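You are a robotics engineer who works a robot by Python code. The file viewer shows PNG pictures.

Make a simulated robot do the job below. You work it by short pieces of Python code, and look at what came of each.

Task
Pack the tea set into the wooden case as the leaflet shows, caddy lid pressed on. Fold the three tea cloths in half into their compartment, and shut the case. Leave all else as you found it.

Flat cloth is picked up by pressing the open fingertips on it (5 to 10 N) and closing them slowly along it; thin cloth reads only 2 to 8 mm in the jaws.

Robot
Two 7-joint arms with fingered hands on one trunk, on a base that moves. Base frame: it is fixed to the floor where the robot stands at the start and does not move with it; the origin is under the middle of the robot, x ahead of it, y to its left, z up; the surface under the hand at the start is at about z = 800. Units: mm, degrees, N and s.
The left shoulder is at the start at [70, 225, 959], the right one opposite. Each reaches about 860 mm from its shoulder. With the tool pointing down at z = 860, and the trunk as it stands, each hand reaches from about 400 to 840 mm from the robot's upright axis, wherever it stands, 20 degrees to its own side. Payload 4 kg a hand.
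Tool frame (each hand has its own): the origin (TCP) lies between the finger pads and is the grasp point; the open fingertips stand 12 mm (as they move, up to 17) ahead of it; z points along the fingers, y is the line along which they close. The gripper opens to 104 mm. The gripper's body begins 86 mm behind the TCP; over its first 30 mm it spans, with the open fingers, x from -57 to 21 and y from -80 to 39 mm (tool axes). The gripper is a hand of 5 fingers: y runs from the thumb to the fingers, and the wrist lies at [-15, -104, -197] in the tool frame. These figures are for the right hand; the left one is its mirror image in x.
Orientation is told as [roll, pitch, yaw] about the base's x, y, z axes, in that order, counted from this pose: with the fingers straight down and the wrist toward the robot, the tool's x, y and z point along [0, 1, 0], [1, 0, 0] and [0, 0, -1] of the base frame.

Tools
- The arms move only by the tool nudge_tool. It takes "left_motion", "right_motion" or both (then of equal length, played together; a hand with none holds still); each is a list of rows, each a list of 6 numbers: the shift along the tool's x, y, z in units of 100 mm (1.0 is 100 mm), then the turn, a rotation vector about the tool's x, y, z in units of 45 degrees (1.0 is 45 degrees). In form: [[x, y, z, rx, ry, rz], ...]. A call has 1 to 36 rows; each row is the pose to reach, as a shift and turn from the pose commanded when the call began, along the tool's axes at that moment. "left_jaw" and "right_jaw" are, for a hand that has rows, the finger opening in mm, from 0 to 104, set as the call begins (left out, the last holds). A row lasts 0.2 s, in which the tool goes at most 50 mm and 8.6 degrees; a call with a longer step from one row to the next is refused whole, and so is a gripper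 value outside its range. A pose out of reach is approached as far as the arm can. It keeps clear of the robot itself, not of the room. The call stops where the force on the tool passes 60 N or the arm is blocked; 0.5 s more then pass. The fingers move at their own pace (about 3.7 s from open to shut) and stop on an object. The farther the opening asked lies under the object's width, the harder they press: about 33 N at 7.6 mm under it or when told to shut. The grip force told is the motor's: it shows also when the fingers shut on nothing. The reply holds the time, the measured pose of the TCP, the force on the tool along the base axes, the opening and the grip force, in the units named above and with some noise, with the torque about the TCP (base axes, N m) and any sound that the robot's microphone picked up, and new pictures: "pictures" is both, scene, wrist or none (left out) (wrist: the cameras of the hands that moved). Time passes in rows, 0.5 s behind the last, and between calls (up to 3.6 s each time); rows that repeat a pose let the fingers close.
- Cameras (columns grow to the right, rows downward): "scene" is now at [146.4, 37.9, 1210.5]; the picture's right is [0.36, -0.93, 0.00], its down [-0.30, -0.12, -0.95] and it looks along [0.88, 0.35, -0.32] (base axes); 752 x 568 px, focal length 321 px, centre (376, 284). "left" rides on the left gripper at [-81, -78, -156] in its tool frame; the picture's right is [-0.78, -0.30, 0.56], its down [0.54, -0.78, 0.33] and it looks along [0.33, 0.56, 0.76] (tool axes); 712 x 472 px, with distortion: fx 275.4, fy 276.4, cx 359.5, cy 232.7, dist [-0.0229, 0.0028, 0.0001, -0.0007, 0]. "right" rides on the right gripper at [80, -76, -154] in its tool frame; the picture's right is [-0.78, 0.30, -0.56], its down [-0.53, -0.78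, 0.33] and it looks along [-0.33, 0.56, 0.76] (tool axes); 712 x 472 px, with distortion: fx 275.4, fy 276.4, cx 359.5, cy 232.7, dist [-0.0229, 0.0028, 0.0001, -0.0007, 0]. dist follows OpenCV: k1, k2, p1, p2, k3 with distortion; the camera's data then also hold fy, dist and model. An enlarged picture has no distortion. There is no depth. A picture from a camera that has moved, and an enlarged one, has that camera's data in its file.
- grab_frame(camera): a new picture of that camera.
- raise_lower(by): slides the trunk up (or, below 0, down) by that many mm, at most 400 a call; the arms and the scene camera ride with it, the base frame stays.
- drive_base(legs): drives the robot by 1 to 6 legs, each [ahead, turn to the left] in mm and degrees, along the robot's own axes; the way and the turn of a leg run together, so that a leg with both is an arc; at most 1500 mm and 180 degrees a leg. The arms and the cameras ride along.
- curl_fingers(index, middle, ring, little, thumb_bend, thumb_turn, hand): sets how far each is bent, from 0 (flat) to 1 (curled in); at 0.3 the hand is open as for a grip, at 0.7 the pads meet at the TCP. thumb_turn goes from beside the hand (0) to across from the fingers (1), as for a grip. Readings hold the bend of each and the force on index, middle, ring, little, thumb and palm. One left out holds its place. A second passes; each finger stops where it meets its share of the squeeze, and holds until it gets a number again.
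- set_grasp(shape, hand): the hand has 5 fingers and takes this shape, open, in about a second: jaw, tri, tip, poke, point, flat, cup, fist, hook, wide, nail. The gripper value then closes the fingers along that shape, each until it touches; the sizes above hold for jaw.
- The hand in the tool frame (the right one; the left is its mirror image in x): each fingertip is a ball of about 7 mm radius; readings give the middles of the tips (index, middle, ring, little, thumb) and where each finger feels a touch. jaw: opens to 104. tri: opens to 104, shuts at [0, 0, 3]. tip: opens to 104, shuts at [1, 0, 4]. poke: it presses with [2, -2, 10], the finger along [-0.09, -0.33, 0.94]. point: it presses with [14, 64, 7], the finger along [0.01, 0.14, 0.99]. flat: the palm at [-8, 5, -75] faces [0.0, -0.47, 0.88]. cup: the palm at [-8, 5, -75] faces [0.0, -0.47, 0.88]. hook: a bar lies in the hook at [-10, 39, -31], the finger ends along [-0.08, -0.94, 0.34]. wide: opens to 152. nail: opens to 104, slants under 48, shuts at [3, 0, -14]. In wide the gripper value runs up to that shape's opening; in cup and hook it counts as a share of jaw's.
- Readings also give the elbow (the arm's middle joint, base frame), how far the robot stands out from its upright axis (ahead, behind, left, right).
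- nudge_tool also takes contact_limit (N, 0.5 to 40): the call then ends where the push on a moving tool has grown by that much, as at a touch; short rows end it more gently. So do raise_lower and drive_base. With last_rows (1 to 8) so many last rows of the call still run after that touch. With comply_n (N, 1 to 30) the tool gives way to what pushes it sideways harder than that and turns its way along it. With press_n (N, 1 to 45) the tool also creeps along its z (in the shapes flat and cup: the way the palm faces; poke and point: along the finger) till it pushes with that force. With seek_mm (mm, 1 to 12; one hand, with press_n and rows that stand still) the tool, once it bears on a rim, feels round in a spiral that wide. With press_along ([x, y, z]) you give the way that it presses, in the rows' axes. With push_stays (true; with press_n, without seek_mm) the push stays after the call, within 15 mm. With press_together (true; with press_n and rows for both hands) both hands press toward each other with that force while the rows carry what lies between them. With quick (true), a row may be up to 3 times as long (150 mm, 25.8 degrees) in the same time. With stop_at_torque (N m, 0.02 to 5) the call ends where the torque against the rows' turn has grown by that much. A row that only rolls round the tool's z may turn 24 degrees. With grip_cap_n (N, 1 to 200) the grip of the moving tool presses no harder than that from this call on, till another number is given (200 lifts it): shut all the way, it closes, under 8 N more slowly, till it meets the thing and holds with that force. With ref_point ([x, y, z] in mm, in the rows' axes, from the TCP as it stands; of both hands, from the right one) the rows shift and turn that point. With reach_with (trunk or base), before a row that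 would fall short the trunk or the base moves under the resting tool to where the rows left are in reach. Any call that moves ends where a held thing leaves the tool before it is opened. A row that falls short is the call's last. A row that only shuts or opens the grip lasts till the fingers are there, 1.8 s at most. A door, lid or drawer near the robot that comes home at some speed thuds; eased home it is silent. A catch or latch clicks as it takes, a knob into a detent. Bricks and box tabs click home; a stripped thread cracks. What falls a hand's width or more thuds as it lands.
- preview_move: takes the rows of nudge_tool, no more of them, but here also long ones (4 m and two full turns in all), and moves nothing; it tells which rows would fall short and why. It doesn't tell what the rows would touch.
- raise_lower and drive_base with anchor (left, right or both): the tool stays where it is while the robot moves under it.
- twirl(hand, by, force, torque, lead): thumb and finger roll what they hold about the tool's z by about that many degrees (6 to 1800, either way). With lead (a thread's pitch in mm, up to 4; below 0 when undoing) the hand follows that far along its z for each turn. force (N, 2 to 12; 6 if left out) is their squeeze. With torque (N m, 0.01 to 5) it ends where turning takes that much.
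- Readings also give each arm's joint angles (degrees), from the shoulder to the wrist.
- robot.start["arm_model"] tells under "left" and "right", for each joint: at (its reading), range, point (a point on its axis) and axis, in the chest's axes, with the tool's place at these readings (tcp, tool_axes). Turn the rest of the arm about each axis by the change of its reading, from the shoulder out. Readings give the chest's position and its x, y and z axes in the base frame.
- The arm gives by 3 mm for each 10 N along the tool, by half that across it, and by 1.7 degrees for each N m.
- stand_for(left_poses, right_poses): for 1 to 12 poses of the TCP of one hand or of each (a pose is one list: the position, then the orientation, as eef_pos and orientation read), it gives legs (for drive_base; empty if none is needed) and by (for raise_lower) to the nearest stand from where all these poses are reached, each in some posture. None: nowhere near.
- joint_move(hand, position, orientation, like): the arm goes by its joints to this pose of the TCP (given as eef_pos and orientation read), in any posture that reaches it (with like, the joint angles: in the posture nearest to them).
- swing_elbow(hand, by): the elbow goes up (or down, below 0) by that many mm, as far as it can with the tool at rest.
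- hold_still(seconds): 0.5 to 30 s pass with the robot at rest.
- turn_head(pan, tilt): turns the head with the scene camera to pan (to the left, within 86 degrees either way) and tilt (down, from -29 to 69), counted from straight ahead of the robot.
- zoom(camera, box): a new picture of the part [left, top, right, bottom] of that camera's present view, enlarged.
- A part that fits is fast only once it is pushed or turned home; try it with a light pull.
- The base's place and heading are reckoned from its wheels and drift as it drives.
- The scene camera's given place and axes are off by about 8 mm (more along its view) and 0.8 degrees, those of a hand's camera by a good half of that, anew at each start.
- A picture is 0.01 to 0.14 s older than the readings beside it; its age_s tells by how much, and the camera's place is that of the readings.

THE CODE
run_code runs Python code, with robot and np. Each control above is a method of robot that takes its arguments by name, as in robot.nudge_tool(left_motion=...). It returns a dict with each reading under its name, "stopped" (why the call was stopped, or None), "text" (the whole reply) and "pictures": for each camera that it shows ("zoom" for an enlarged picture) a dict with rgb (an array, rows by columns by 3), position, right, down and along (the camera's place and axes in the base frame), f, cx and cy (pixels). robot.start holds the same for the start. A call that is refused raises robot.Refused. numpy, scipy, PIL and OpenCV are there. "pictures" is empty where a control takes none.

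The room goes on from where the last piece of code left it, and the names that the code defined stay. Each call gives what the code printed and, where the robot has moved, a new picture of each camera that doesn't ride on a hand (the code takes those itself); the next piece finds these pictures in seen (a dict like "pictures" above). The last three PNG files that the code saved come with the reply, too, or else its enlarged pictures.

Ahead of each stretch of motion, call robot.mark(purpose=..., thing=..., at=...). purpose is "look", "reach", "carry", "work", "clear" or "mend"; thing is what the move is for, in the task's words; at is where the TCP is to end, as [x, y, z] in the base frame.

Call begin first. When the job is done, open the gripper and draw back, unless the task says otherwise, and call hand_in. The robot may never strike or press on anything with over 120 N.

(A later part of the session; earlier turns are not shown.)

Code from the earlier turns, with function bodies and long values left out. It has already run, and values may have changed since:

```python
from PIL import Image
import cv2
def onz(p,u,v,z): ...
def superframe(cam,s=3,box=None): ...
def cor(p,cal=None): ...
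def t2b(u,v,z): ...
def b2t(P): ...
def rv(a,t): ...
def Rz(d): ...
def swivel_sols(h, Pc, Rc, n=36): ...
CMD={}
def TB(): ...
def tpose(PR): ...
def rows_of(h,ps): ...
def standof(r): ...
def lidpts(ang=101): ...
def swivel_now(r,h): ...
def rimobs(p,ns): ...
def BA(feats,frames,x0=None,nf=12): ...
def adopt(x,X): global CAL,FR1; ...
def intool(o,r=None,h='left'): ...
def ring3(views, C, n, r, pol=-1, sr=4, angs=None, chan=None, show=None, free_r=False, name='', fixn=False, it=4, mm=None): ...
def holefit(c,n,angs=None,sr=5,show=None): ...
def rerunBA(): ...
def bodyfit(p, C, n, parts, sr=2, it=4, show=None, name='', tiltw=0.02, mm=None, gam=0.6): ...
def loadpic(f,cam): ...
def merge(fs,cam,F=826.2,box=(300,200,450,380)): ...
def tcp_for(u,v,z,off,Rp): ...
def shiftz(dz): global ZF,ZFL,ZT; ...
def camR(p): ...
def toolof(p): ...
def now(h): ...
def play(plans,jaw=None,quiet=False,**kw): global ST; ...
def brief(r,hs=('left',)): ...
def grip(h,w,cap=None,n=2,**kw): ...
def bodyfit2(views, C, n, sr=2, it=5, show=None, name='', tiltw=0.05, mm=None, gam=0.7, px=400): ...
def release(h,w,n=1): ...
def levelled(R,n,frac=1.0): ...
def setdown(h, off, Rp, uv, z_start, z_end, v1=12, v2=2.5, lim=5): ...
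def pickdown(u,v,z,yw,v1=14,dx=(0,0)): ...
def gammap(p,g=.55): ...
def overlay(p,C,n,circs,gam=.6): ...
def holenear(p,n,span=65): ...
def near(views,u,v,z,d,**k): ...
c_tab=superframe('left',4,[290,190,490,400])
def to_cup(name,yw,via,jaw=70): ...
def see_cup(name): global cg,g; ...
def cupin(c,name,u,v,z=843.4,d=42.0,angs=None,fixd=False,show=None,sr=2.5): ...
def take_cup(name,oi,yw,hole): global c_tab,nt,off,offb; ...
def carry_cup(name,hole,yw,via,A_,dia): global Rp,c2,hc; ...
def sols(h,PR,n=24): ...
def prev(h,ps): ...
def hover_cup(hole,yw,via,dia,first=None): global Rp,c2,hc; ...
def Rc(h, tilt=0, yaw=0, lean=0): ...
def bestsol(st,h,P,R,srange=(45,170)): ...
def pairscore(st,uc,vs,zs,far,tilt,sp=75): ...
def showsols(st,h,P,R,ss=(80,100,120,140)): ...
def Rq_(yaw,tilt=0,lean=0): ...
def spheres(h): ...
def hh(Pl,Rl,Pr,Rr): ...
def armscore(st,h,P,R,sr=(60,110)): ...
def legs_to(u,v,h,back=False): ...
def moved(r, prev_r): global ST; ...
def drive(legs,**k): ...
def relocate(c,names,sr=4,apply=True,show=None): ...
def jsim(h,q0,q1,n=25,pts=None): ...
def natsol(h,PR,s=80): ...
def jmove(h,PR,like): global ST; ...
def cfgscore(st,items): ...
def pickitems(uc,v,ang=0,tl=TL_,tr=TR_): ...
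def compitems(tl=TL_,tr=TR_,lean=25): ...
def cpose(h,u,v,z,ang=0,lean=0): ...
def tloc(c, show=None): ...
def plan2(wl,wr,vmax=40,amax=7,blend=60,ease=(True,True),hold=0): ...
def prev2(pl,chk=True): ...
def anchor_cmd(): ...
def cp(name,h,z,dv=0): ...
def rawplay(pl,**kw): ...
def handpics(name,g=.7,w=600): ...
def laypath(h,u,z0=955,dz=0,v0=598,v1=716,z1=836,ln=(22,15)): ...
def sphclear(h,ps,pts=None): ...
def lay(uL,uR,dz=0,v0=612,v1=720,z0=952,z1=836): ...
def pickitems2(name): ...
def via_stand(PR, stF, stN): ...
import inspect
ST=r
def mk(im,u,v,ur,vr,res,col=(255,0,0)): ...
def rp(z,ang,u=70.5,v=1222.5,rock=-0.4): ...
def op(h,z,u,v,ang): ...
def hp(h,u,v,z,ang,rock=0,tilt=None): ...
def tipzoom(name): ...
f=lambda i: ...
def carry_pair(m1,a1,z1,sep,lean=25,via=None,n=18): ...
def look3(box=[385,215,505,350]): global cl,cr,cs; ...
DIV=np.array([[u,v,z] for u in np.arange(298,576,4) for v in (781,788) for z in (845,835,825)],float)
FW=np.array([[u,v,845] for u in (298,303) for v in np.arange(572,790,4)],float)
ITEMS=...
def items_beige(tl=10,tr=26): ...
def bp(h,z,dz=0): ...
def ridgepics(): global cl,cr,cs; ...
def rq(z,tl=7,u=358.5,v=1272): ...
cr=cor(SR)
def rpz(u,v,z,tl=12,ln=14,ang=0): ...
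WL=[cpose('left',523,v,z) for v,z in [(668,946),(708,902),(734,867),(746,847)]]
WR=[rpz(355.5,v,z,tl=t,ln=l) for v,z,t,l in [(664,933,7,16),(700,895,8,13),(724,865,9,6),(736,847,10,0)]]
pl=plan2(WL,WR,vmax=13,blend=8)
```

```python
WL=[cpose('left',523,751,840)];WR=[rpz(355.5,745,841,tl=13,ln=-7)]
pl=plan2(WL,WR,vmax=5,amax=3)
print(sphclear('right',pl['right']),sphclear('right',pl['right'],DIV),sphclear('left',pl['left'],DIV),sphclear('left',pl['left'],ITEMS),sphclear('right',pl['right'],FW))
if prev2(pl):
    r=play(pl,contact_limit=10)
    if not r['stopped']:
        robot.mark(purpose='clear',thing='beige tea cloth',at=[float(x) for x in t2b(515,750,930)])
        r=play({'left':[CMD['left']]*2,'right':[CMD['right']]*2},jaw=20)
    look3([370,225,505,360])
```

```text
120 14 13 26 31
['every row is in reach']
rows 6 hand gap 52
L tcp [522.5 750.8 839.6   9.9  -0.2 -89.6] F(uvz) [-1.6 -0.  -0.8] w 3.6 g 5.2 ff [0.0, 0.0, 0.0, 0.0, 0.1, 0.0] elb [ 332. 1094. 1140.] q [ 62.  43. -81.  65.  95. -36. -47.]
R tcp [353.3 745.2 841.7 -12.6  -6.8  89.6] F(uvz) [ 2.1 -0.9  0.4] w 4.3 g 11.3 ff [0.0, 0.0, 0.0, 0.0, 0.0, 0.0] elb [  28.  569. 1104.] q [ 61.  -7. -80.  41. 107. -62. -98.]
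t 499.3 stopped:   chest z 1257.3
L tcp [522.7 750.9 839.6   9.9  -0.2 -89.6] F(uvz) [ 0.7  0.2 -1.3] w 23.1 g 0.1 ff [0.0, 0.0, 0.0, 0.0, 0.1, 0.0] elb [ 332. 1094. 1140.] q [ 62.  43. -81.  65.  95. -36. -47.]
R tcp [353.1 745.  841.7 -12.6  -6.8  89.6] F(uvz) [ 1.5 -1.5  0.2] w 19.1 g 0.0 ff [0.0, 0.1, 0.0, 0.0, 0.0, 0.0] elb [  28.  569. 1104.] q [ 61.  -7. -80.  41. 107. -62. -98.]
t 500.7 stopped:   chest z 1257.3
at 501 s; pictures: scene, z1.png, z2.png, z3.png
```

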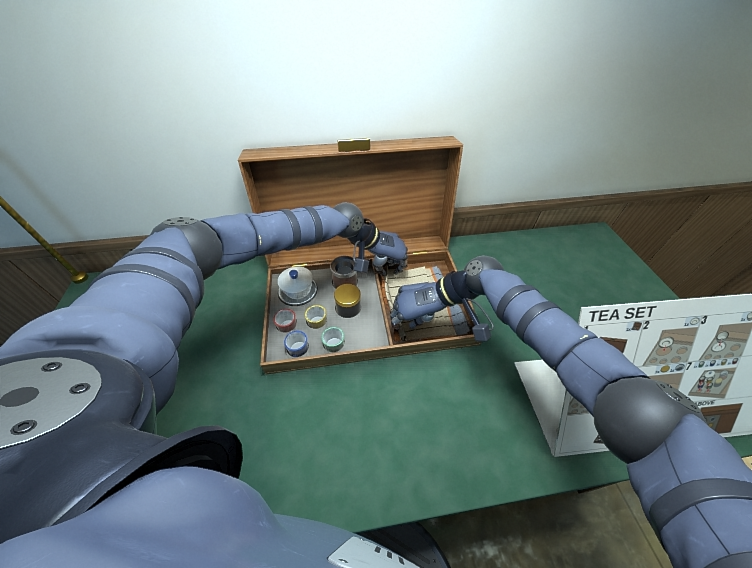

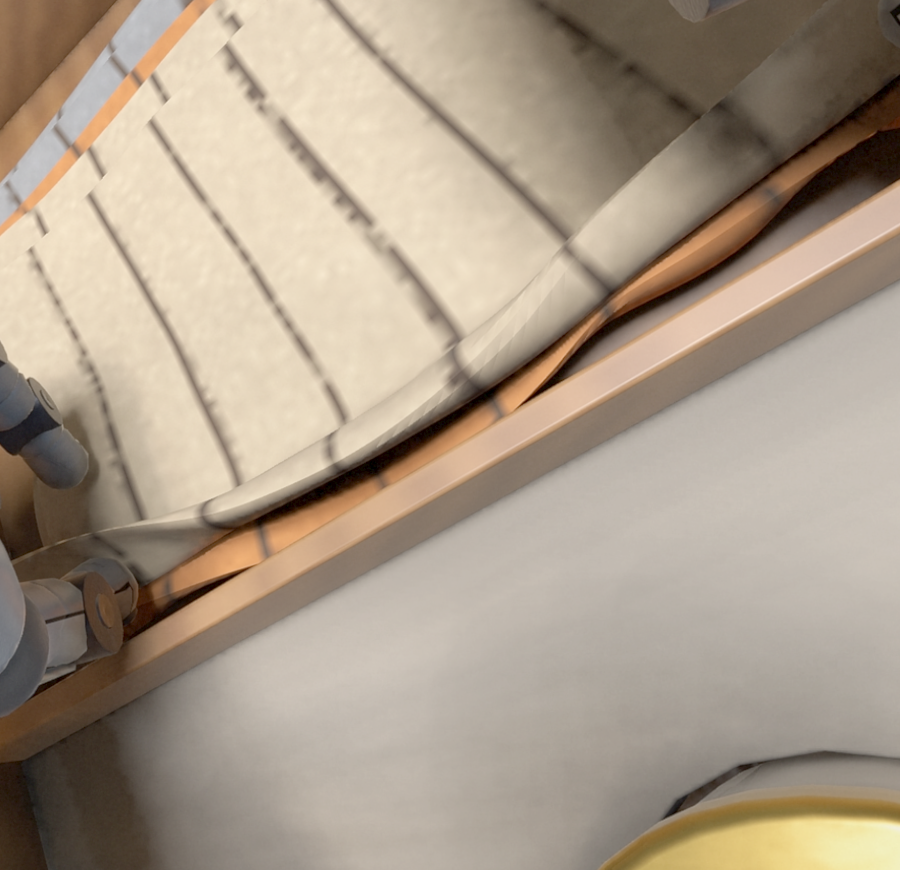

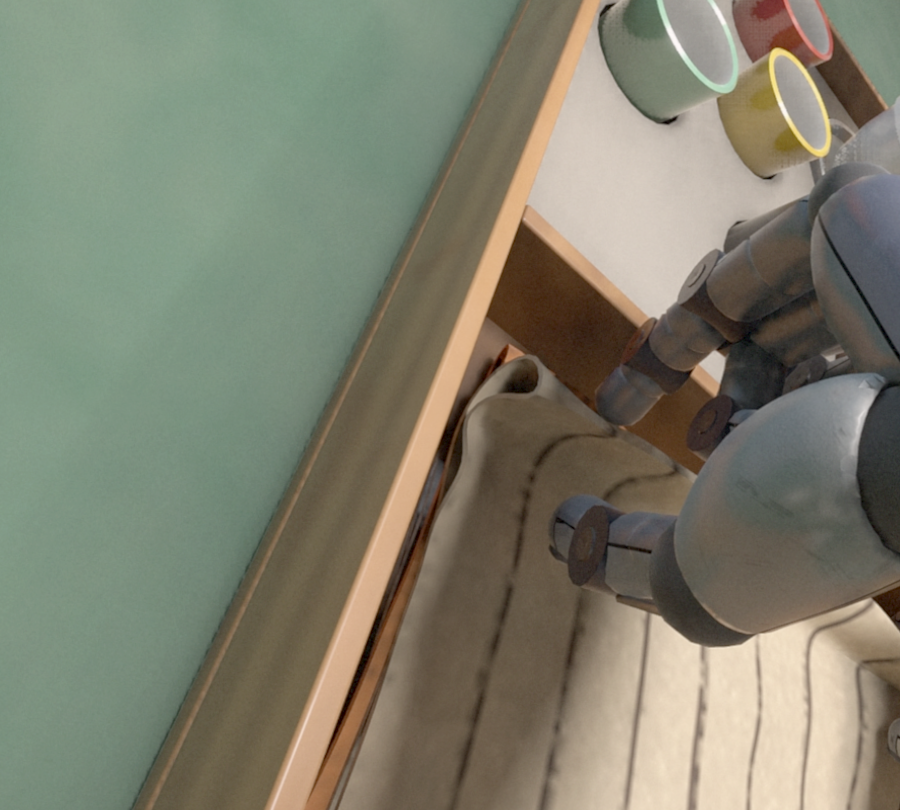

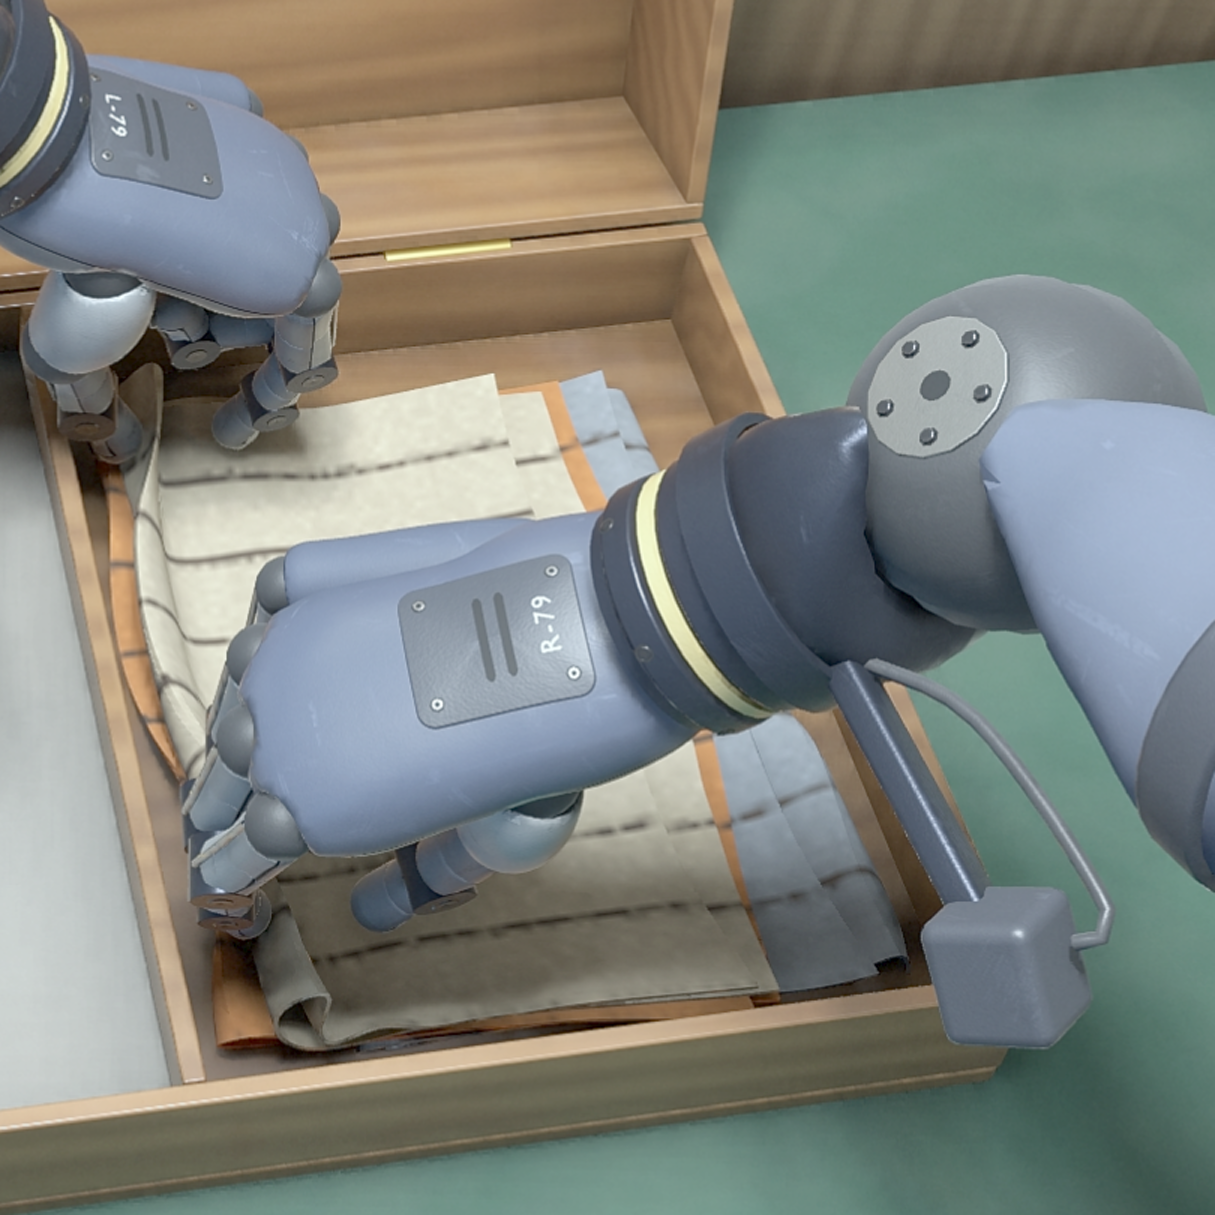

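```python
WL=[cpose('left',523,754,868),cpose('left',520,750,905)];WR=[rpz(355.5,750,870,tl=13,ln=-7),rpz(350,745,910,tl=16,ln=-3)]
pl=plan2(WL,WR,vmax=14,amax=4,blend=12)
print(sphclear('left',pl['left'],ITEMS),sphclear('left',pl['left'],DIV),sphclear('right',pl['right'],DIV))
if prev2(pl):
    r=play(pl)
    look3([370,225,505,360])
```

```text
28 17 16
['every row is in reach']
rows 8 hand gap 53
L tcp [519.6 749.7 904.7   9.9  -0.2 -89.6] F(uvz) [ 0.6  1.3 -3.9] w 23.1 g 0.0 ff [0.0, 0.0, 0.0, 0.0, 0.0, 0.0] elb [ 339. 1111. 1169.] q [ 67.  48. -81.  73.  92. -42. -39.]
R tcp [347.9 746.1 910.7 -15.4  -3.1  89.8] F(uvz) [-1.8  0.4 -0.7] w 19.1 g 0.0 ff [0.1, 0.0, 0.0, 0.1, 0.0, 0.0] elb [  20.  525. 1135.] q [ 68.   0. -83.  60. 103. -59. -83.]
t 502.8 stopped:   chest z 1257.3
at 503 s; pictures: scene, z1.png, z2.png, z3.png
```

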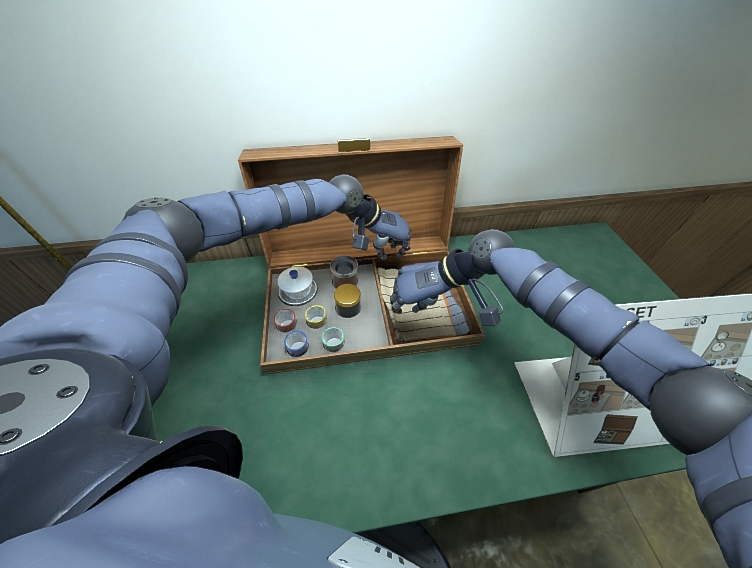

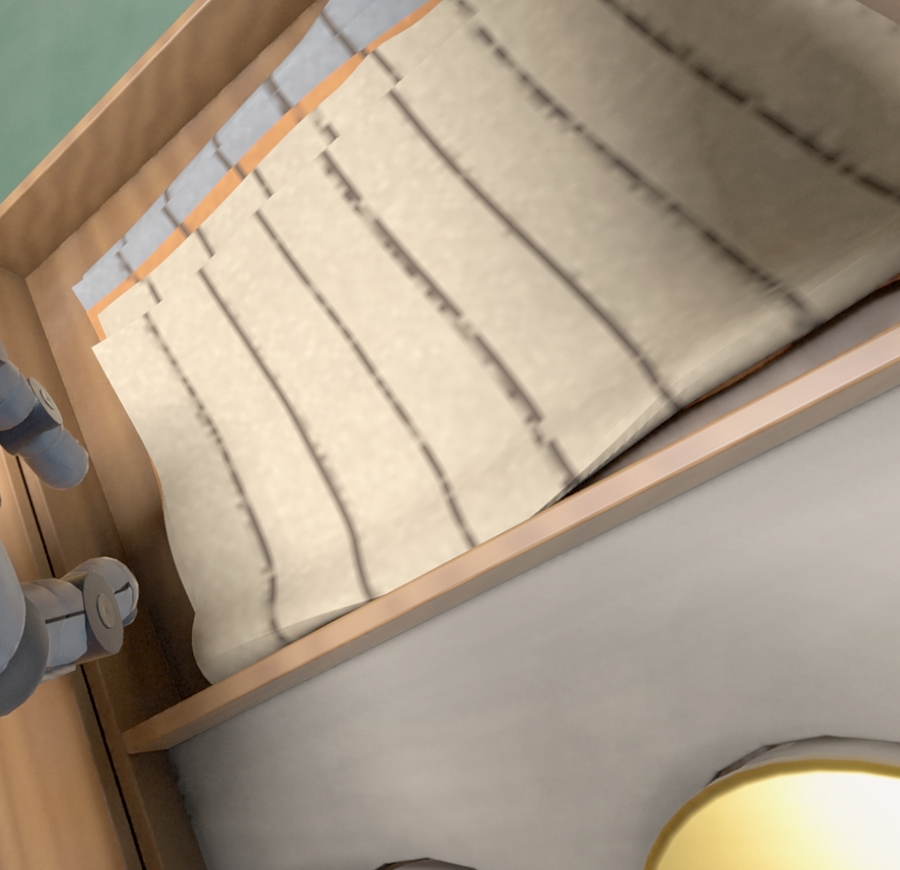

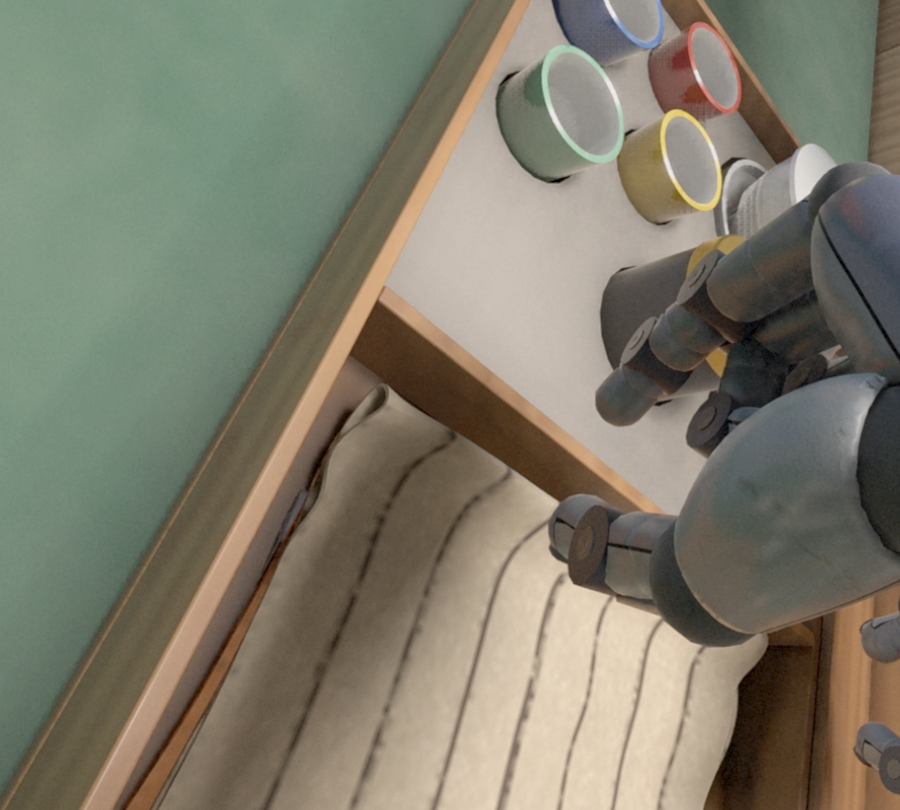

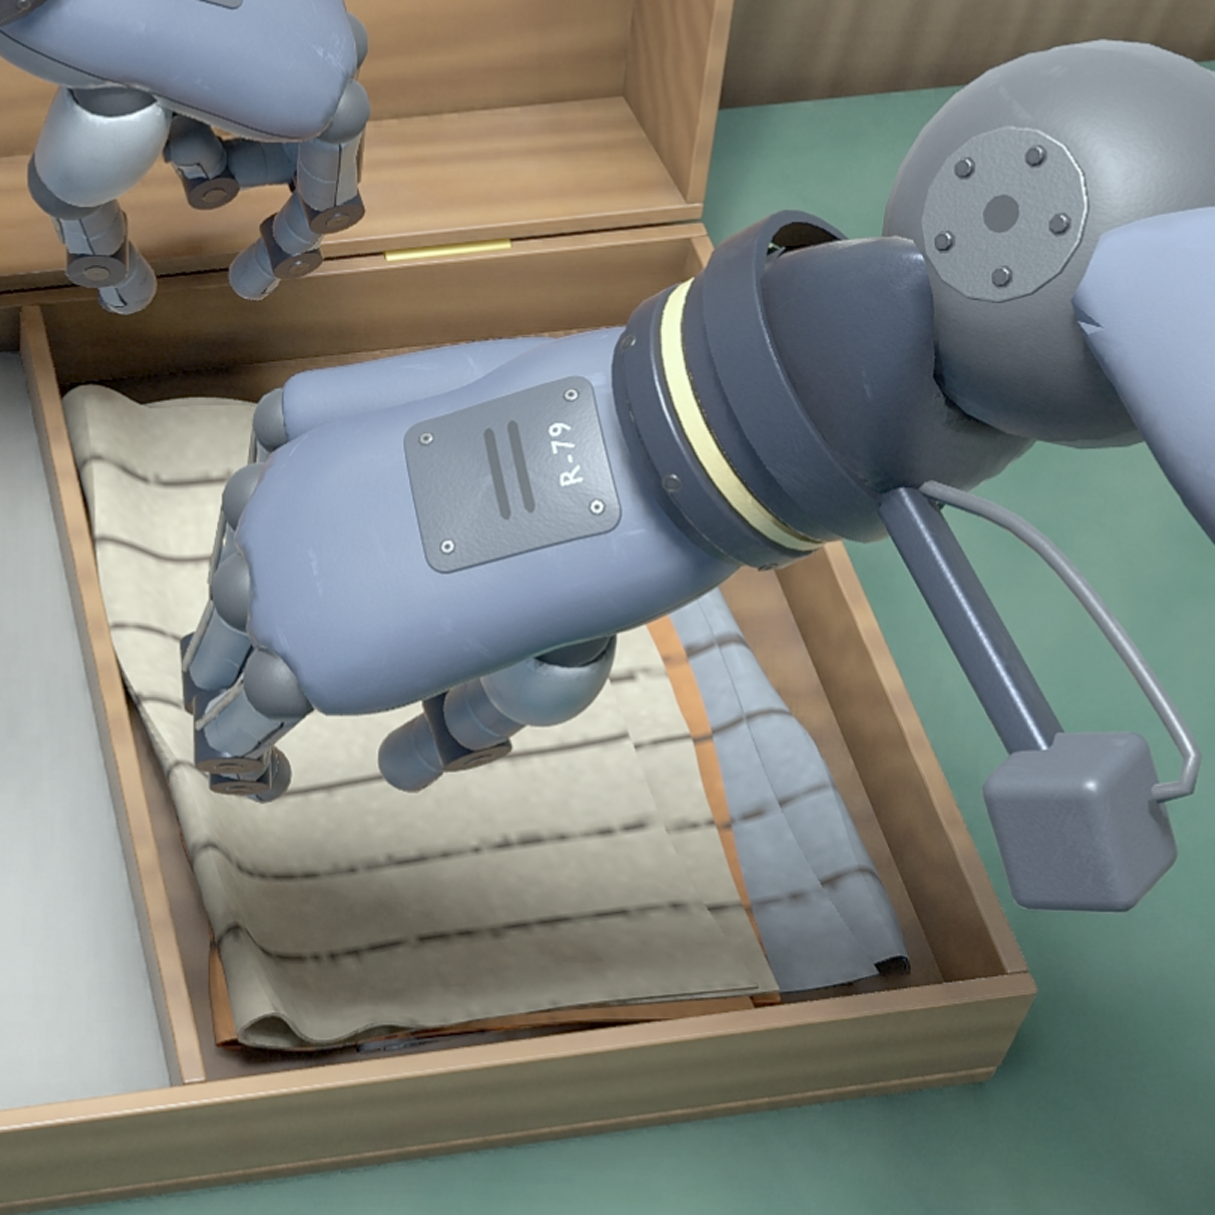

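```python
ST_=superframe('scene',6,[320,125,390,170]);cs=cor(ST_);Image.fromarray(cv2.resize(ST_['rgb'],None,fx=2,fy=2,interpolation=cv2.INTER_CUBIC)).save('z3.png')
Image.fromarray(c_tab['rgb']).save('z1.png')
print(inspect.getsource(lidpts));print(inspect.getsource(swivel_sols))
HU,HZ=575.,845.
def e12(th): t=np.radians(th);return np.array([-np.cos(t),0,np.sin(t)]),np.array([np.sin(t),0,np.cos(t)])
def lidPR(th,phi,psi=0,r=290,s=4.5,v=820):
    e1,e2=e12(th);return np.array([HU,v,HZ])+r*e1+s*e2,Rq_(0,90-phi)@rv(np.array([0,1.,0]),np.radians(psi))
st=standof(ST);print(np.round(st,1))
def best(h,P,R,st=st):
    Rb=Rz(st[2]);C=np.array([st[0],st[1],st[3]]);o=[x for x in swivel_sols(h,Rb.T@(P-C),Rb.T@R,n=24) if x['q'][1]<92 and x['q'][2]<20 and 15<=x['s']<=120]
    if not o: return None
    x=max(o,key=lambda x:x['mg']);return int(x['mg']),int(x['s']),int(x['d'])
for psi in (-30,-15,0,15,30):
    print(psi,(Rq_(0,50)@rv(np.array([0,1.,0]),np.radians(psi)))[:,2].round(2),[best('left',*lidPR(th,phi,psi)) for th,phi in ((101,82),(75,72),(50,60),(25,48),(0,38))])
print('now',swivel_now('left') if 'swivel_now' in globals() else '')
```

```text
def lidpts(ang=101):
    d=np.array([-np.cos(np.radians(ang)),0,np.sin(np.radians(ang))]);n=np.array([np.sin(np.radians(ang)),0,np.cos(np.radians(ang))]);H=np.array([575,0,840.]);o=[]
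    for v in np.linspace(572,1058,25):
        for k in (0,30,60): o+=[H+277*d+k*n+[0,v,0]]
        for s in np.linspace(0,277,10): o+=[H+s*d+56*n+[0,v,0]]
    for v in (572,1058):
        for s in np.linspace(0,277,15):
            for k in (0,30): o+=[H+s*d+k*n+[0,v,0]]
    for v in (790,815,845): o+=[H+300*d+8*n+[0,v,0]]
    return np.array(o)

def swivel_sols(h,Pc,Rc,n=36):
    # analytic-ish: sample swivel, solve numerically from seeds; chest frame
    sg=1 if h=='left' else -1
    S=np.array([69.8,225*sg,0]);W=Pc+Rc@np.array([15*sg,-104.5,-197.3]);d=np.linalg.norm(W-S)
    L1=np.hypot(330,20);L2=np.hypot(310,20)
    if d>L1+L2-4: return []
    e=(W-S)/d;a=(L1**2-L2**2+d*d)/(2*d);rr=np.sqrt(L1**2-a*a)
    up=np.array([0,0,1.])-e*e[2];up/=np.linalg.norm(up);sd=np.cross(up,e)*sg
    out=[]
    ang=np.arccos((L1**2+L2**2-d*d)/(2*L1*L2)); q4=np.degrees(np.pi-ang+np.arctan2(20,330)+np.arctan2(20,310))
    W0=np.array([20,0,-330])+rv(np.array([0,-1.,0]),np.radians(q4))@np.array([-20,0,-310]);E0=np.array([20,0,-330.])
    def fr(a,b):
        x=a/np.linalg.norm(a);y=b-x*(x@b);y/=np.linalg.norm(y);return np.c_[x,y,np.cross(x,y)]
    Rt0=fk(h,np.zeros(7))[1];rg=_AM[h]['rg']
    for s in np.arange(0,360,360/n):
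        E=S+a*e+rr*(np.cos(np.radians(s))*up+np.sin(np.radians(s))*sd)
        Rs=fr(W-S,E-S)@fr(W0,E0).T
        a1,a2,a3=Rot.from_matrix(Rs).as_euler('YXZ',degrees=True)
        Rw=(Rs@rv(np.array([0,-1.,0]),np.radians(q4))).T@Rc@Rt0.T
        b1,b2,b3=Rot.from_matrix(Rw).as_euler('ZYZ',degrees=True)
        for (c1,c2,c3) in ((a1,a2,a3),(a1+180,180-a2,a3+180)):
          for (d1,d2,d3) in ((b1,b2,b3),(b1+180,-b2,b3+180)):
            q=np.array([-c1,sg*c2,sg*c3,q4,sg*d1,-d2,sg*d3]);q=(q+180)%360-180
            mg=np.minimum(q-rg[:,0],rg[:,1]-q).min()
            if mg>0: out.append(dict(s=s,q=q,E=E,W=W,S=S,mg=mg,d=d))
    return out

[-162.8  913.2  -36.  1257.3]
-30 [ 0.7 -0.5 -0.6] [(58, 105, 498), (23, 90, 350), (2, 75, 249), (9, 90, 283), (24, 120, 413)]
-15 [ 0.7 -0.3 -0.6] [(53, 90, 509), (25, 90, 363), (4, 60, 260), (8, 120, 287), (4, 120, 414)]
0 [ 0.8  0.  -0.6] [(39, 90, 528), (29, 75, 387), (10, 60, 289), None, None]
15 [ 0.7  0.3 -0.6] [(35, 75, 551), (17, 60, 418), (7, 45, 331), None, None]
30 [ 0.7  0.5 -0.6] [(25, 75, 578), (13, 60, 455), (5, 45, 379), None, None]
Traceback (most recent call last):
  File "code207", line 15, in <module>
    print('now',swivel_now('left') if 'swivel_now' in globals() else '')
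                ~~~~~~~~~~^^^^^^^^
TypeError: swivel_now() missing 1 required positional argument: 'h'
at 503 s; pictures: z3.png, z1.png
```

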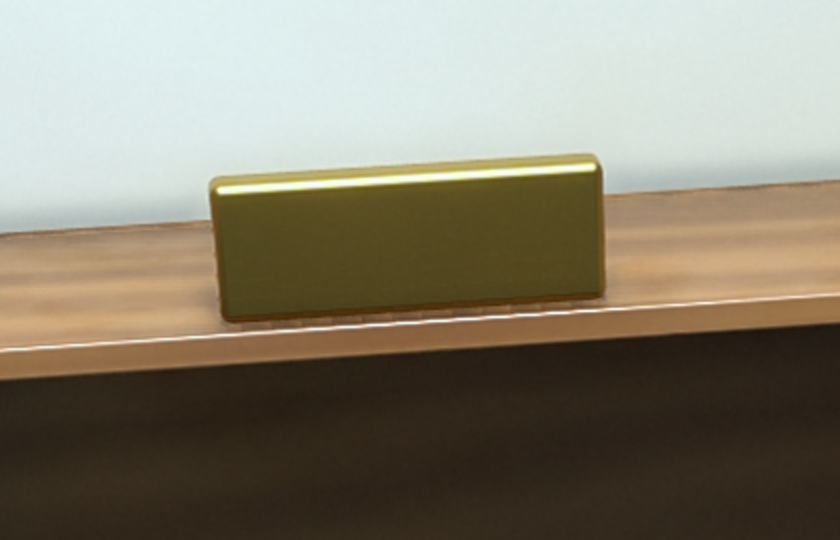

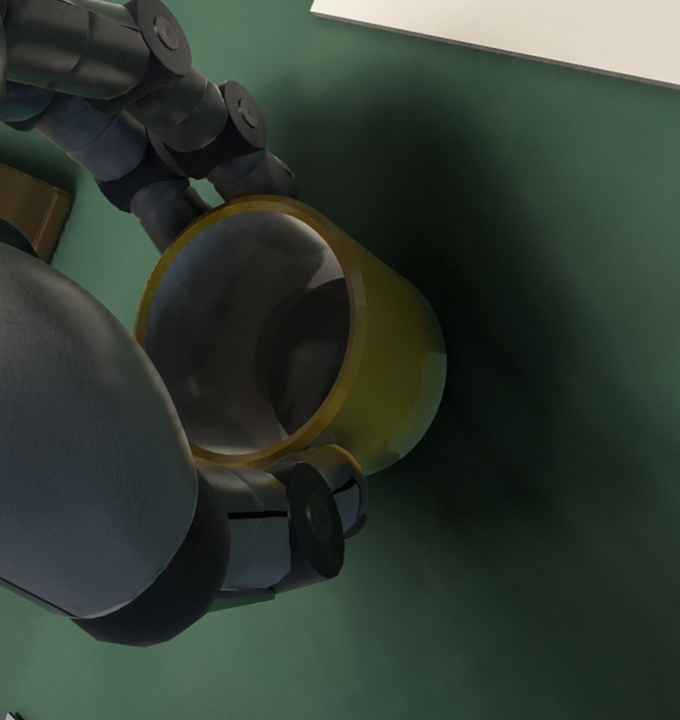

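```python
import itertools,time
TH=(101,85,70,55,40,25,12,0)
def prof(k):
    return {0:[82,76,70,62,54,47,42,38],1:[90,88,84,78,68,56,46,38],2:[76,64,54,46,40,38,36,35],3:[85,85,82,76,66,57,50,45]}[k]
def best2(h,P,R,st):
    Rb=Rz(st[2]);C=np.array([st[0],st[1],st[3]]);o=[x for x in swivel_sols(h,Rb.T@(P-C),Rb.T@R,n=12) if x['q'][1]<92 and x['q'][2]<20 and 30<=x['s']<=150]
    if not o: return -9,0
    x=max(o,key=lambda x:x['mg']);return min(x['mg'],(638-x['d'])/2),x['s']
res=[];t0=time.time()
for bk,dz,psi,k in itertools.product((0,60,120),(-200,-100,0,100,180),(-30,-15,0),(0,1,3)):
    s_=(st[0]-bk*np.cos(np.radians(st[2])),st[1]-bk*np.sin(np.radians(st[2])),st[2],st[3]+dz)
    m=[]
    for th,phi in zip(TH,prof(k)):
        m.append(best2('left',*lidPR(th,phi,psi),s_))
        if m[-1][0]<5: break
    res.append((round(min(x[0] for x in m)),bk,dz,psi,k,[(int(a),int(b)) for a,b in m]))
res.sort(key=lambda x:-x[0]);print(time.time()-t0)
for x in res[:14]: print(x)
print([x for x in res if x[1]==0][:4])
```

```text
3.6270058155059814
(28, 60, 180, -30, 3, [(27, 90), (61, 90), (44, 90), (33, 90), (33, 90), (44, 150), (45, 120), (28, 120)])
(25, 0, 180, -30, 0, [(57, 90), (43, 90), (29, 90), (24, 90), (30, 90), (45, 150), (46, 150), (25, 150)])
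(25, 60, 100, -15, 0, [(34, 90), (53, 90), (36, 90), (25, 90), (25, 120), (34, 150), (41, 150), (39, 150)])
(25, 60, 100, 0, 0, [(25, 90), (39, 90), (27, 90), (24, 150), (27, 150), (26, 150), (25, 150), (24, 150)])
(24, 0, 180, -15, 0, [(55, 90), (44, 90), (29, 90), (24, 90), (29, 150), (41, 150), (34, 150), (27, 150)])
(24, 0, 180, -15, 1, [(46, 90), (49, 90), (33, 90), (23, 90), (24, 120), (38, 150), (36, 150), (27, 150)])
(24, 0, 180, -15, 3, [(52, 90), (48, 90), (32, 90), (23, 90), (24, 120), (37, 150), (39, 150), (35, 150)])
(24, 60, 100, -30, 0, [(38, 120), (51, 90), (34, 90), (24, 90), (24, 90), (34, 120), (47, 150), (43, 150)])
(24, 60, 180, -15, 3, [(24, 90), (60, 90), (45, 90), (34, 90), (33, 120), (44, 150), (43, 150), (30, 150)])
(23, 0, 180, -30, 1, [(49, 90), (48, 90), (32, 90), (23, 90), (24, 90), (39, 120), (47, 150), (25, 150)])
(23, 0, 180, -30, 3, [(54, 90), (46, 90), (31, 90), (23, 90), (25, 90), (38, 120), (48, 150), (36, 150)])
(23, 0, 180, 0, 3, [(44, 90), (41, 90), (31, 90), (23, 150), (27, 150), (26, 150), (23, 150), (23, 150)])
(23, 60, 100, -15, 1, [(23, 90), (54, 90), (42, 90), (28, 90), (22, 90), (30, 150), (43, 150), (39, 150)])
(23, 60, 100, -15, 3, [(30, 90), (54, 90), (41, 90), (27, 90), (22, 90), (29, 150), (43, 150), (43, 150)])
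[(25, 0, 180, -30, 0, [(57, 90), (43, 90), (29, 90), (24, 90), (30, 90), (45, 150), (46, 150), (25, 150)]), (24, 0, 180, -15, 0, [(55, 90), (44, 90), (29, 90), (24, 90), (29, 150), (41, 150), (34, 150), (27, 150)]), (24, 0, 180, -15, 1, [(46, 90), (49, 90), (33, 90), (23, 90), (24, 120), (38, 150), (36, 150), (27, 150)]), (24, 0, 180, -15, 3, [(52, 90), (48, 90), (32, 90), (23, 90), (24, 120), (37, 150), (39, 150), (35, 150)])]
at 503 s; pictures: none, as the robot has not moved
```

```python
print(sphclear('left',[(CMD['left'][0]+[0,0,d],CMD['left'][1]) for d in range(0,180,20)]))
robot.mark(purpose='reach',thing='case lid',at=[float(x) for x in t2b(640,820,1165)])
p=ST;r=robot.raise_lower(by=172);moved(r,p);brief(r,('left','right'))
print(tpose(CMD['left']),tpose(CMD['right']),np.round(standof(ST),1))
SS=superframe('scene',3,[200,120,660,470]); c=cor(SS); th,t_=tloc(c)
```

```text
62
L tcp [ 519.7  749.6 1075.3    9.9   -0.1  -89.6] F(uvz) [ 1.1  0.9 -0.7] w 23.1 g 0.0 ff [0.0, 0.0, 0.0, 0.1, 0.0, 0.1] elb [ 340. 1112. 1343.] q [ 68.  48. -82.  73.  92. -41. -39.]
R tcp [ 348.3  745.6 1082.1  -15.3   -3.2   89.8] F(uvz) [-0.7 -1.3  0.3] w 19.1 g 0.0 ff [0.0, 0.0, 0.0, 0.1, 0.0, 0.0] elb [  20.  524. 1308.] q [ 68.   0. -84.  60. 104. -58. -83.]
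t 505.5 stopped:   chest z 1428.4
[ 519.7  749.6 1075.3   10.     0.   -90. ] [ 348.3  745.6 1082.1  -15.4   -3.1   89.8] [-162.3  913.   -36.  1428.4]
tloc -0.02 shift at case [ 0.3 -0.2] n 6 res 0.6
at 506 s; pictures: scene, 1471_zoom.png, 1472_zoom.png, 1473_zoom.png
```

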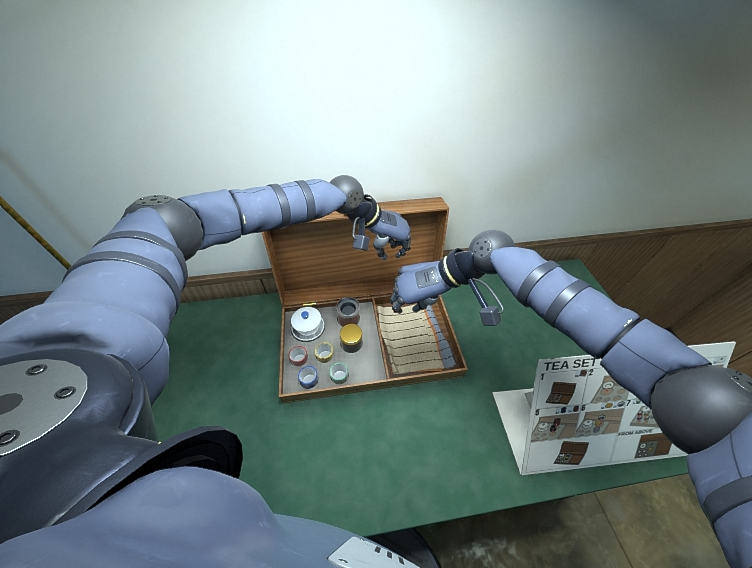

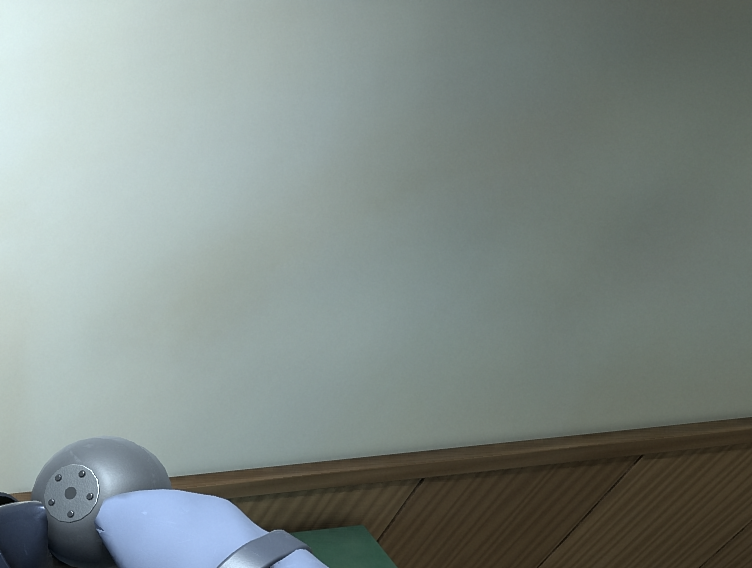

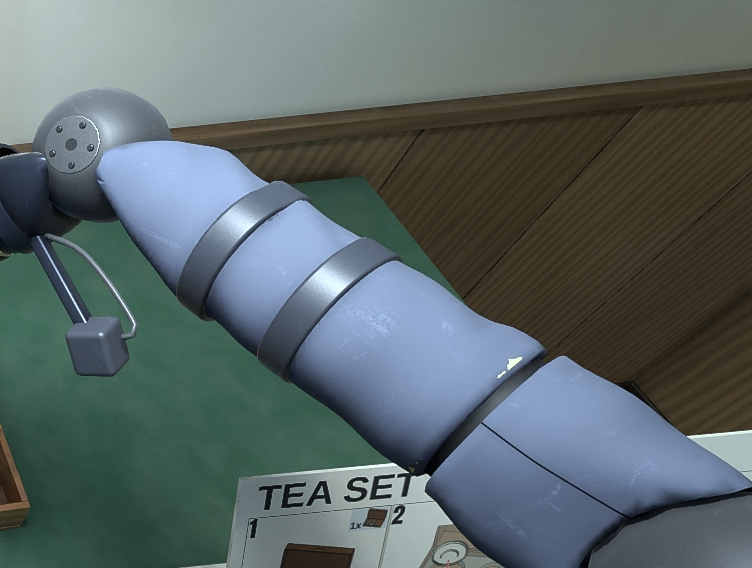

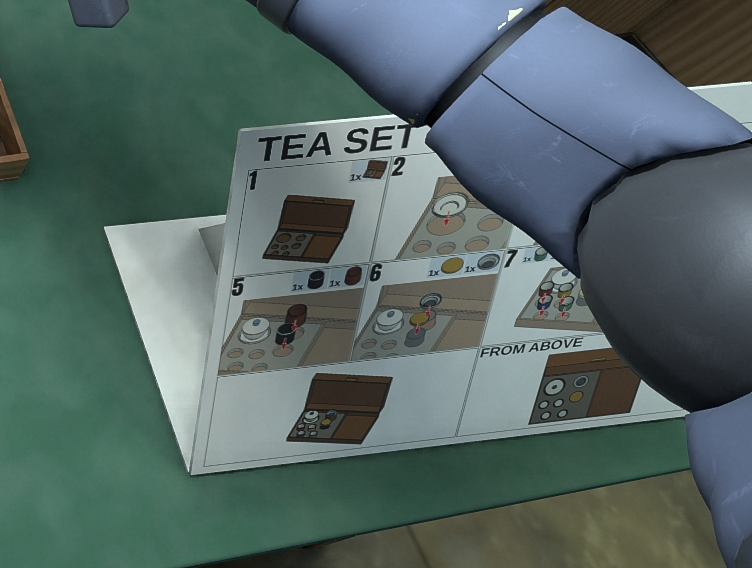

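```python
def lp(th,phi,psi=-12,r=289,s=4.5,v=820):
    P,R=lidPR(th,phi,psi,r,s,v);return t2b(*P),TB()@R
hov=lp(101,86,r=345)
print(tpose(hov))
WL=[(t2b(530,780,1175),TB()@Rq_(-55,8,0)),(t2b(590,812,1200),hov[1]@rv(np.array([0,0,1.]),np.radians(12))),hov]
print([tpose(w) for w in WL])
WR=[(t2b(260,680,1140),TB()@Rq_(65,14,0)),(t2b(140,585,1185),TB()@Rq_(25,10,0))]
pl=plan2(WL,WR,vmax=32,amax=6.5,blend=40)
print(sphclear('left',pl['left']),sphclear('right',pl['right']))
prev2(pl)
print(robot.preview_move(left_motion=rows_of('left',[hov]+[lp(th,phi) for th,phi in ((101,86),(85,80),(70,72),(55,64),(45,58),(30,50),(15,43),(0,38))]))['text'])
```

```text
[ 645.2  820.  1182.8  -12.    -4.     0. ]
[array([ 530. ,  780. , 1175. ,    6.6,   -4.6,  -55.3]), array([ 590. ,  812. , 1200. ,  -10.9,   -6.4,  -11.8]), array([ 645.2,  820. , 1182.8,  -12. ,   -4. ,    0. ])]
53 148
['every row is in reach']
rows 17 hand gap 57
every row is in reach
left fingertips at the last pose, as now bent (base frame): [[755.0, 374.0, 862.0], [714.0, 409.0, 876.0], [714.0, 428.0, 876.0], [716.0, 441.0, 877.0], [735.0, 382.0, 835.0]]
at 506 s; pictures: scene
```

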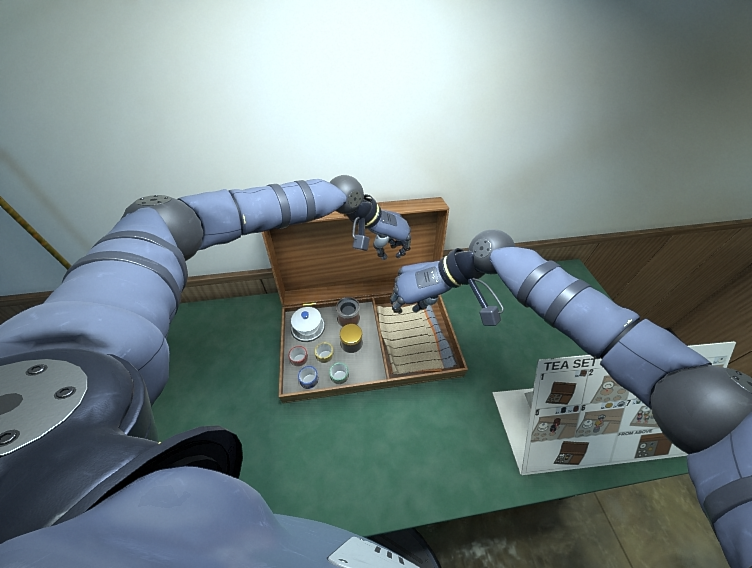

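```python
robot.mark(purpose='reach',thing='case lid',at=[float(x) for x in t2b(636,820,1178)])
r=robot.set_grasp(shape='jaw',hand='left');ST=r
hov=(t2b(635,820,1178),lp(101,86)[1])
WL=[(t2b(525,780,1175),TB()@Rq_(-55,8,0)),(t2b(580,812,1198),hov[1]@rv(np.array([0,0,1.]),np.radians(12))),hov]
pl=plan2(WL,WR,vmax=32,amax=6.5,blend=40)
if prev2(pl):
    r=play(pl,jaw={'left':34})
    print(r['left_fingertips'])
    SS=superframe('scene',5,[270,180,480,410]);cs=cor(SS);Image.fromarray(gammap(SS,.8)['rgb']).save('z3.png')
    SL=superframe('left',3,[260,140,560,420]);cl=cor(SL);Image.fromarray(gammap(SL,.8)['rgb']).save('z1.png')
```

```text
['every row is in reach']
rows 17 hand gap 57
L tcp [ 634.3  821.  1179.7  -12.1   -4.1    0.3] F(uvz) [3.  3.8 0.8] w 34.6 g 0.0 ff [0.0, 0.0, 0.1, 0.1, 0.1, 0.0] elb [ 342. 1133. 1370.] q [ 73.  52. -75.  77.  46. -61.  72.]
R tcp [ 138.6  584.9 1185.2   -4.4   -9.3   25.2] F(uvz) [-3.2 -0.4  0.6] w 19.1 g 0.0 ff [0.0, 0.0, 0.0, 0.0, 0.0, 0.1] elb [-248.  365. 1368.] q [ 71.  58. -82. 130.  62. -46.  15.]
t 510.3 stopped:   chest z 1429.3
[[-6.0, 24.5, 4.1], [11.0, 24.0, 4.4], [28.2, 25.0, 0.0], [42.5, 26.3, -11.5], [0.1, -25.7, 3.2]]
at 510 s; pictures: scene, z3.png, z1.png
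```

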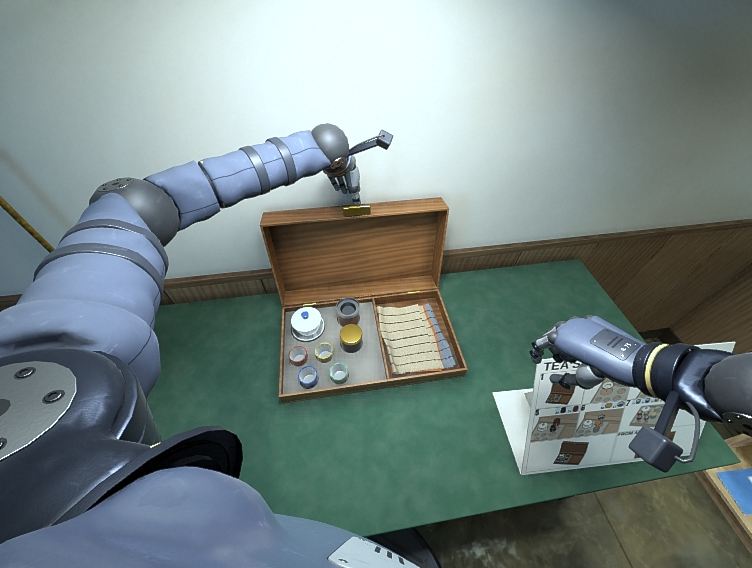

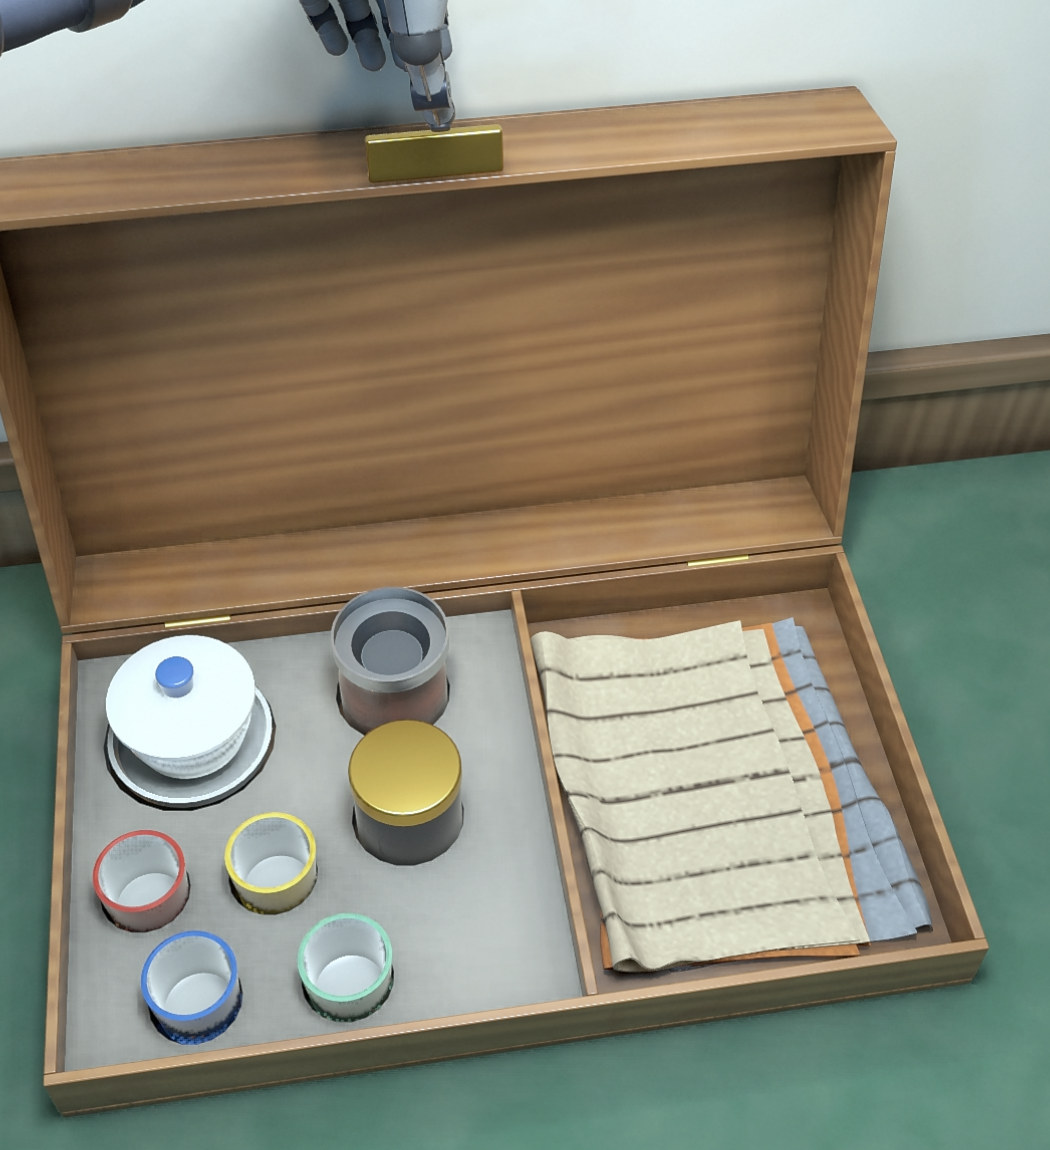

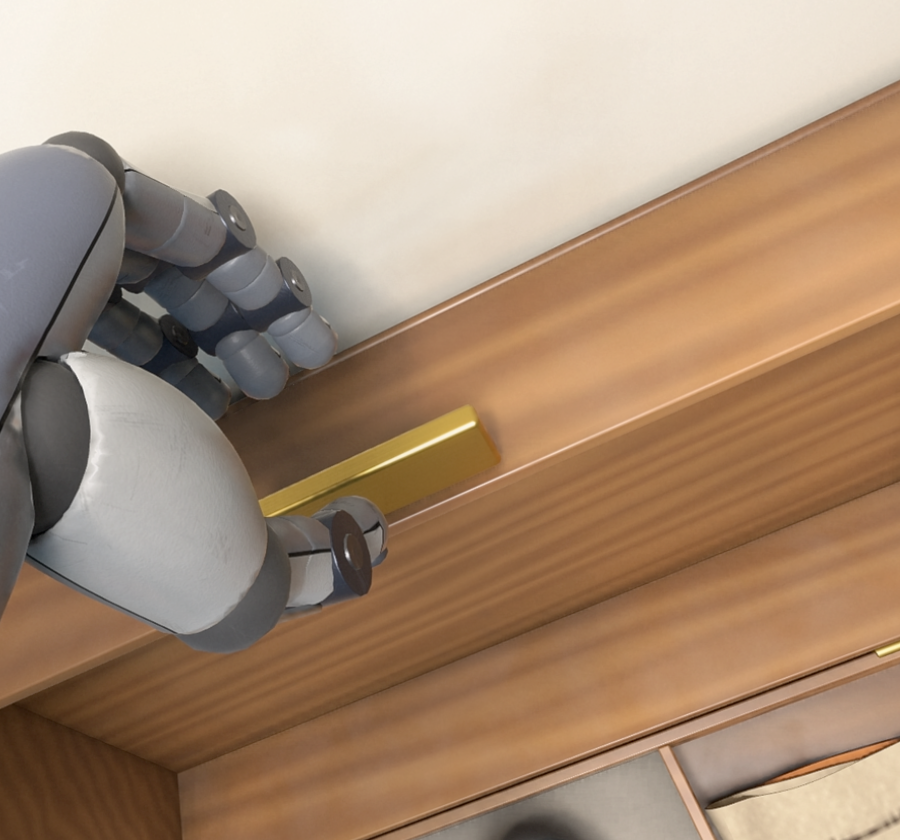

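```python
S2=superframe('scene',6,[335,195,380,225]);c2_=cor(S2);A=cv2.resize(S2['rgb'],None,fx=3,fy=3,interpolation=cv2.INTER_CUBIC)
L2=superframe('left',6,[340,255,460,345]);l2_=cor(L2)
Image.fromarray(np.hstack([A,L2['rgb']])).save('z1.png');print(A.shape,L2['rgb'].shape)
L3=superframe('left',4,[500,270,712,400]);l3_=cor(L3);S3=superframe('scene',6,[395,275,460,305]);c3_=cor(S3)
Image.fromarray(L3['rgb']).save('z2.png');Image.fromarray(cv2.resize(S3['rgb'],None,fx=2,fy=2,interpolation=cv2.INTER_CUBIC)).save('z3.png')
```

```text
(540, 810, 3) (540, 720, 3)
at 510 s; pictures: z1.png, z2.png, z3.png
```

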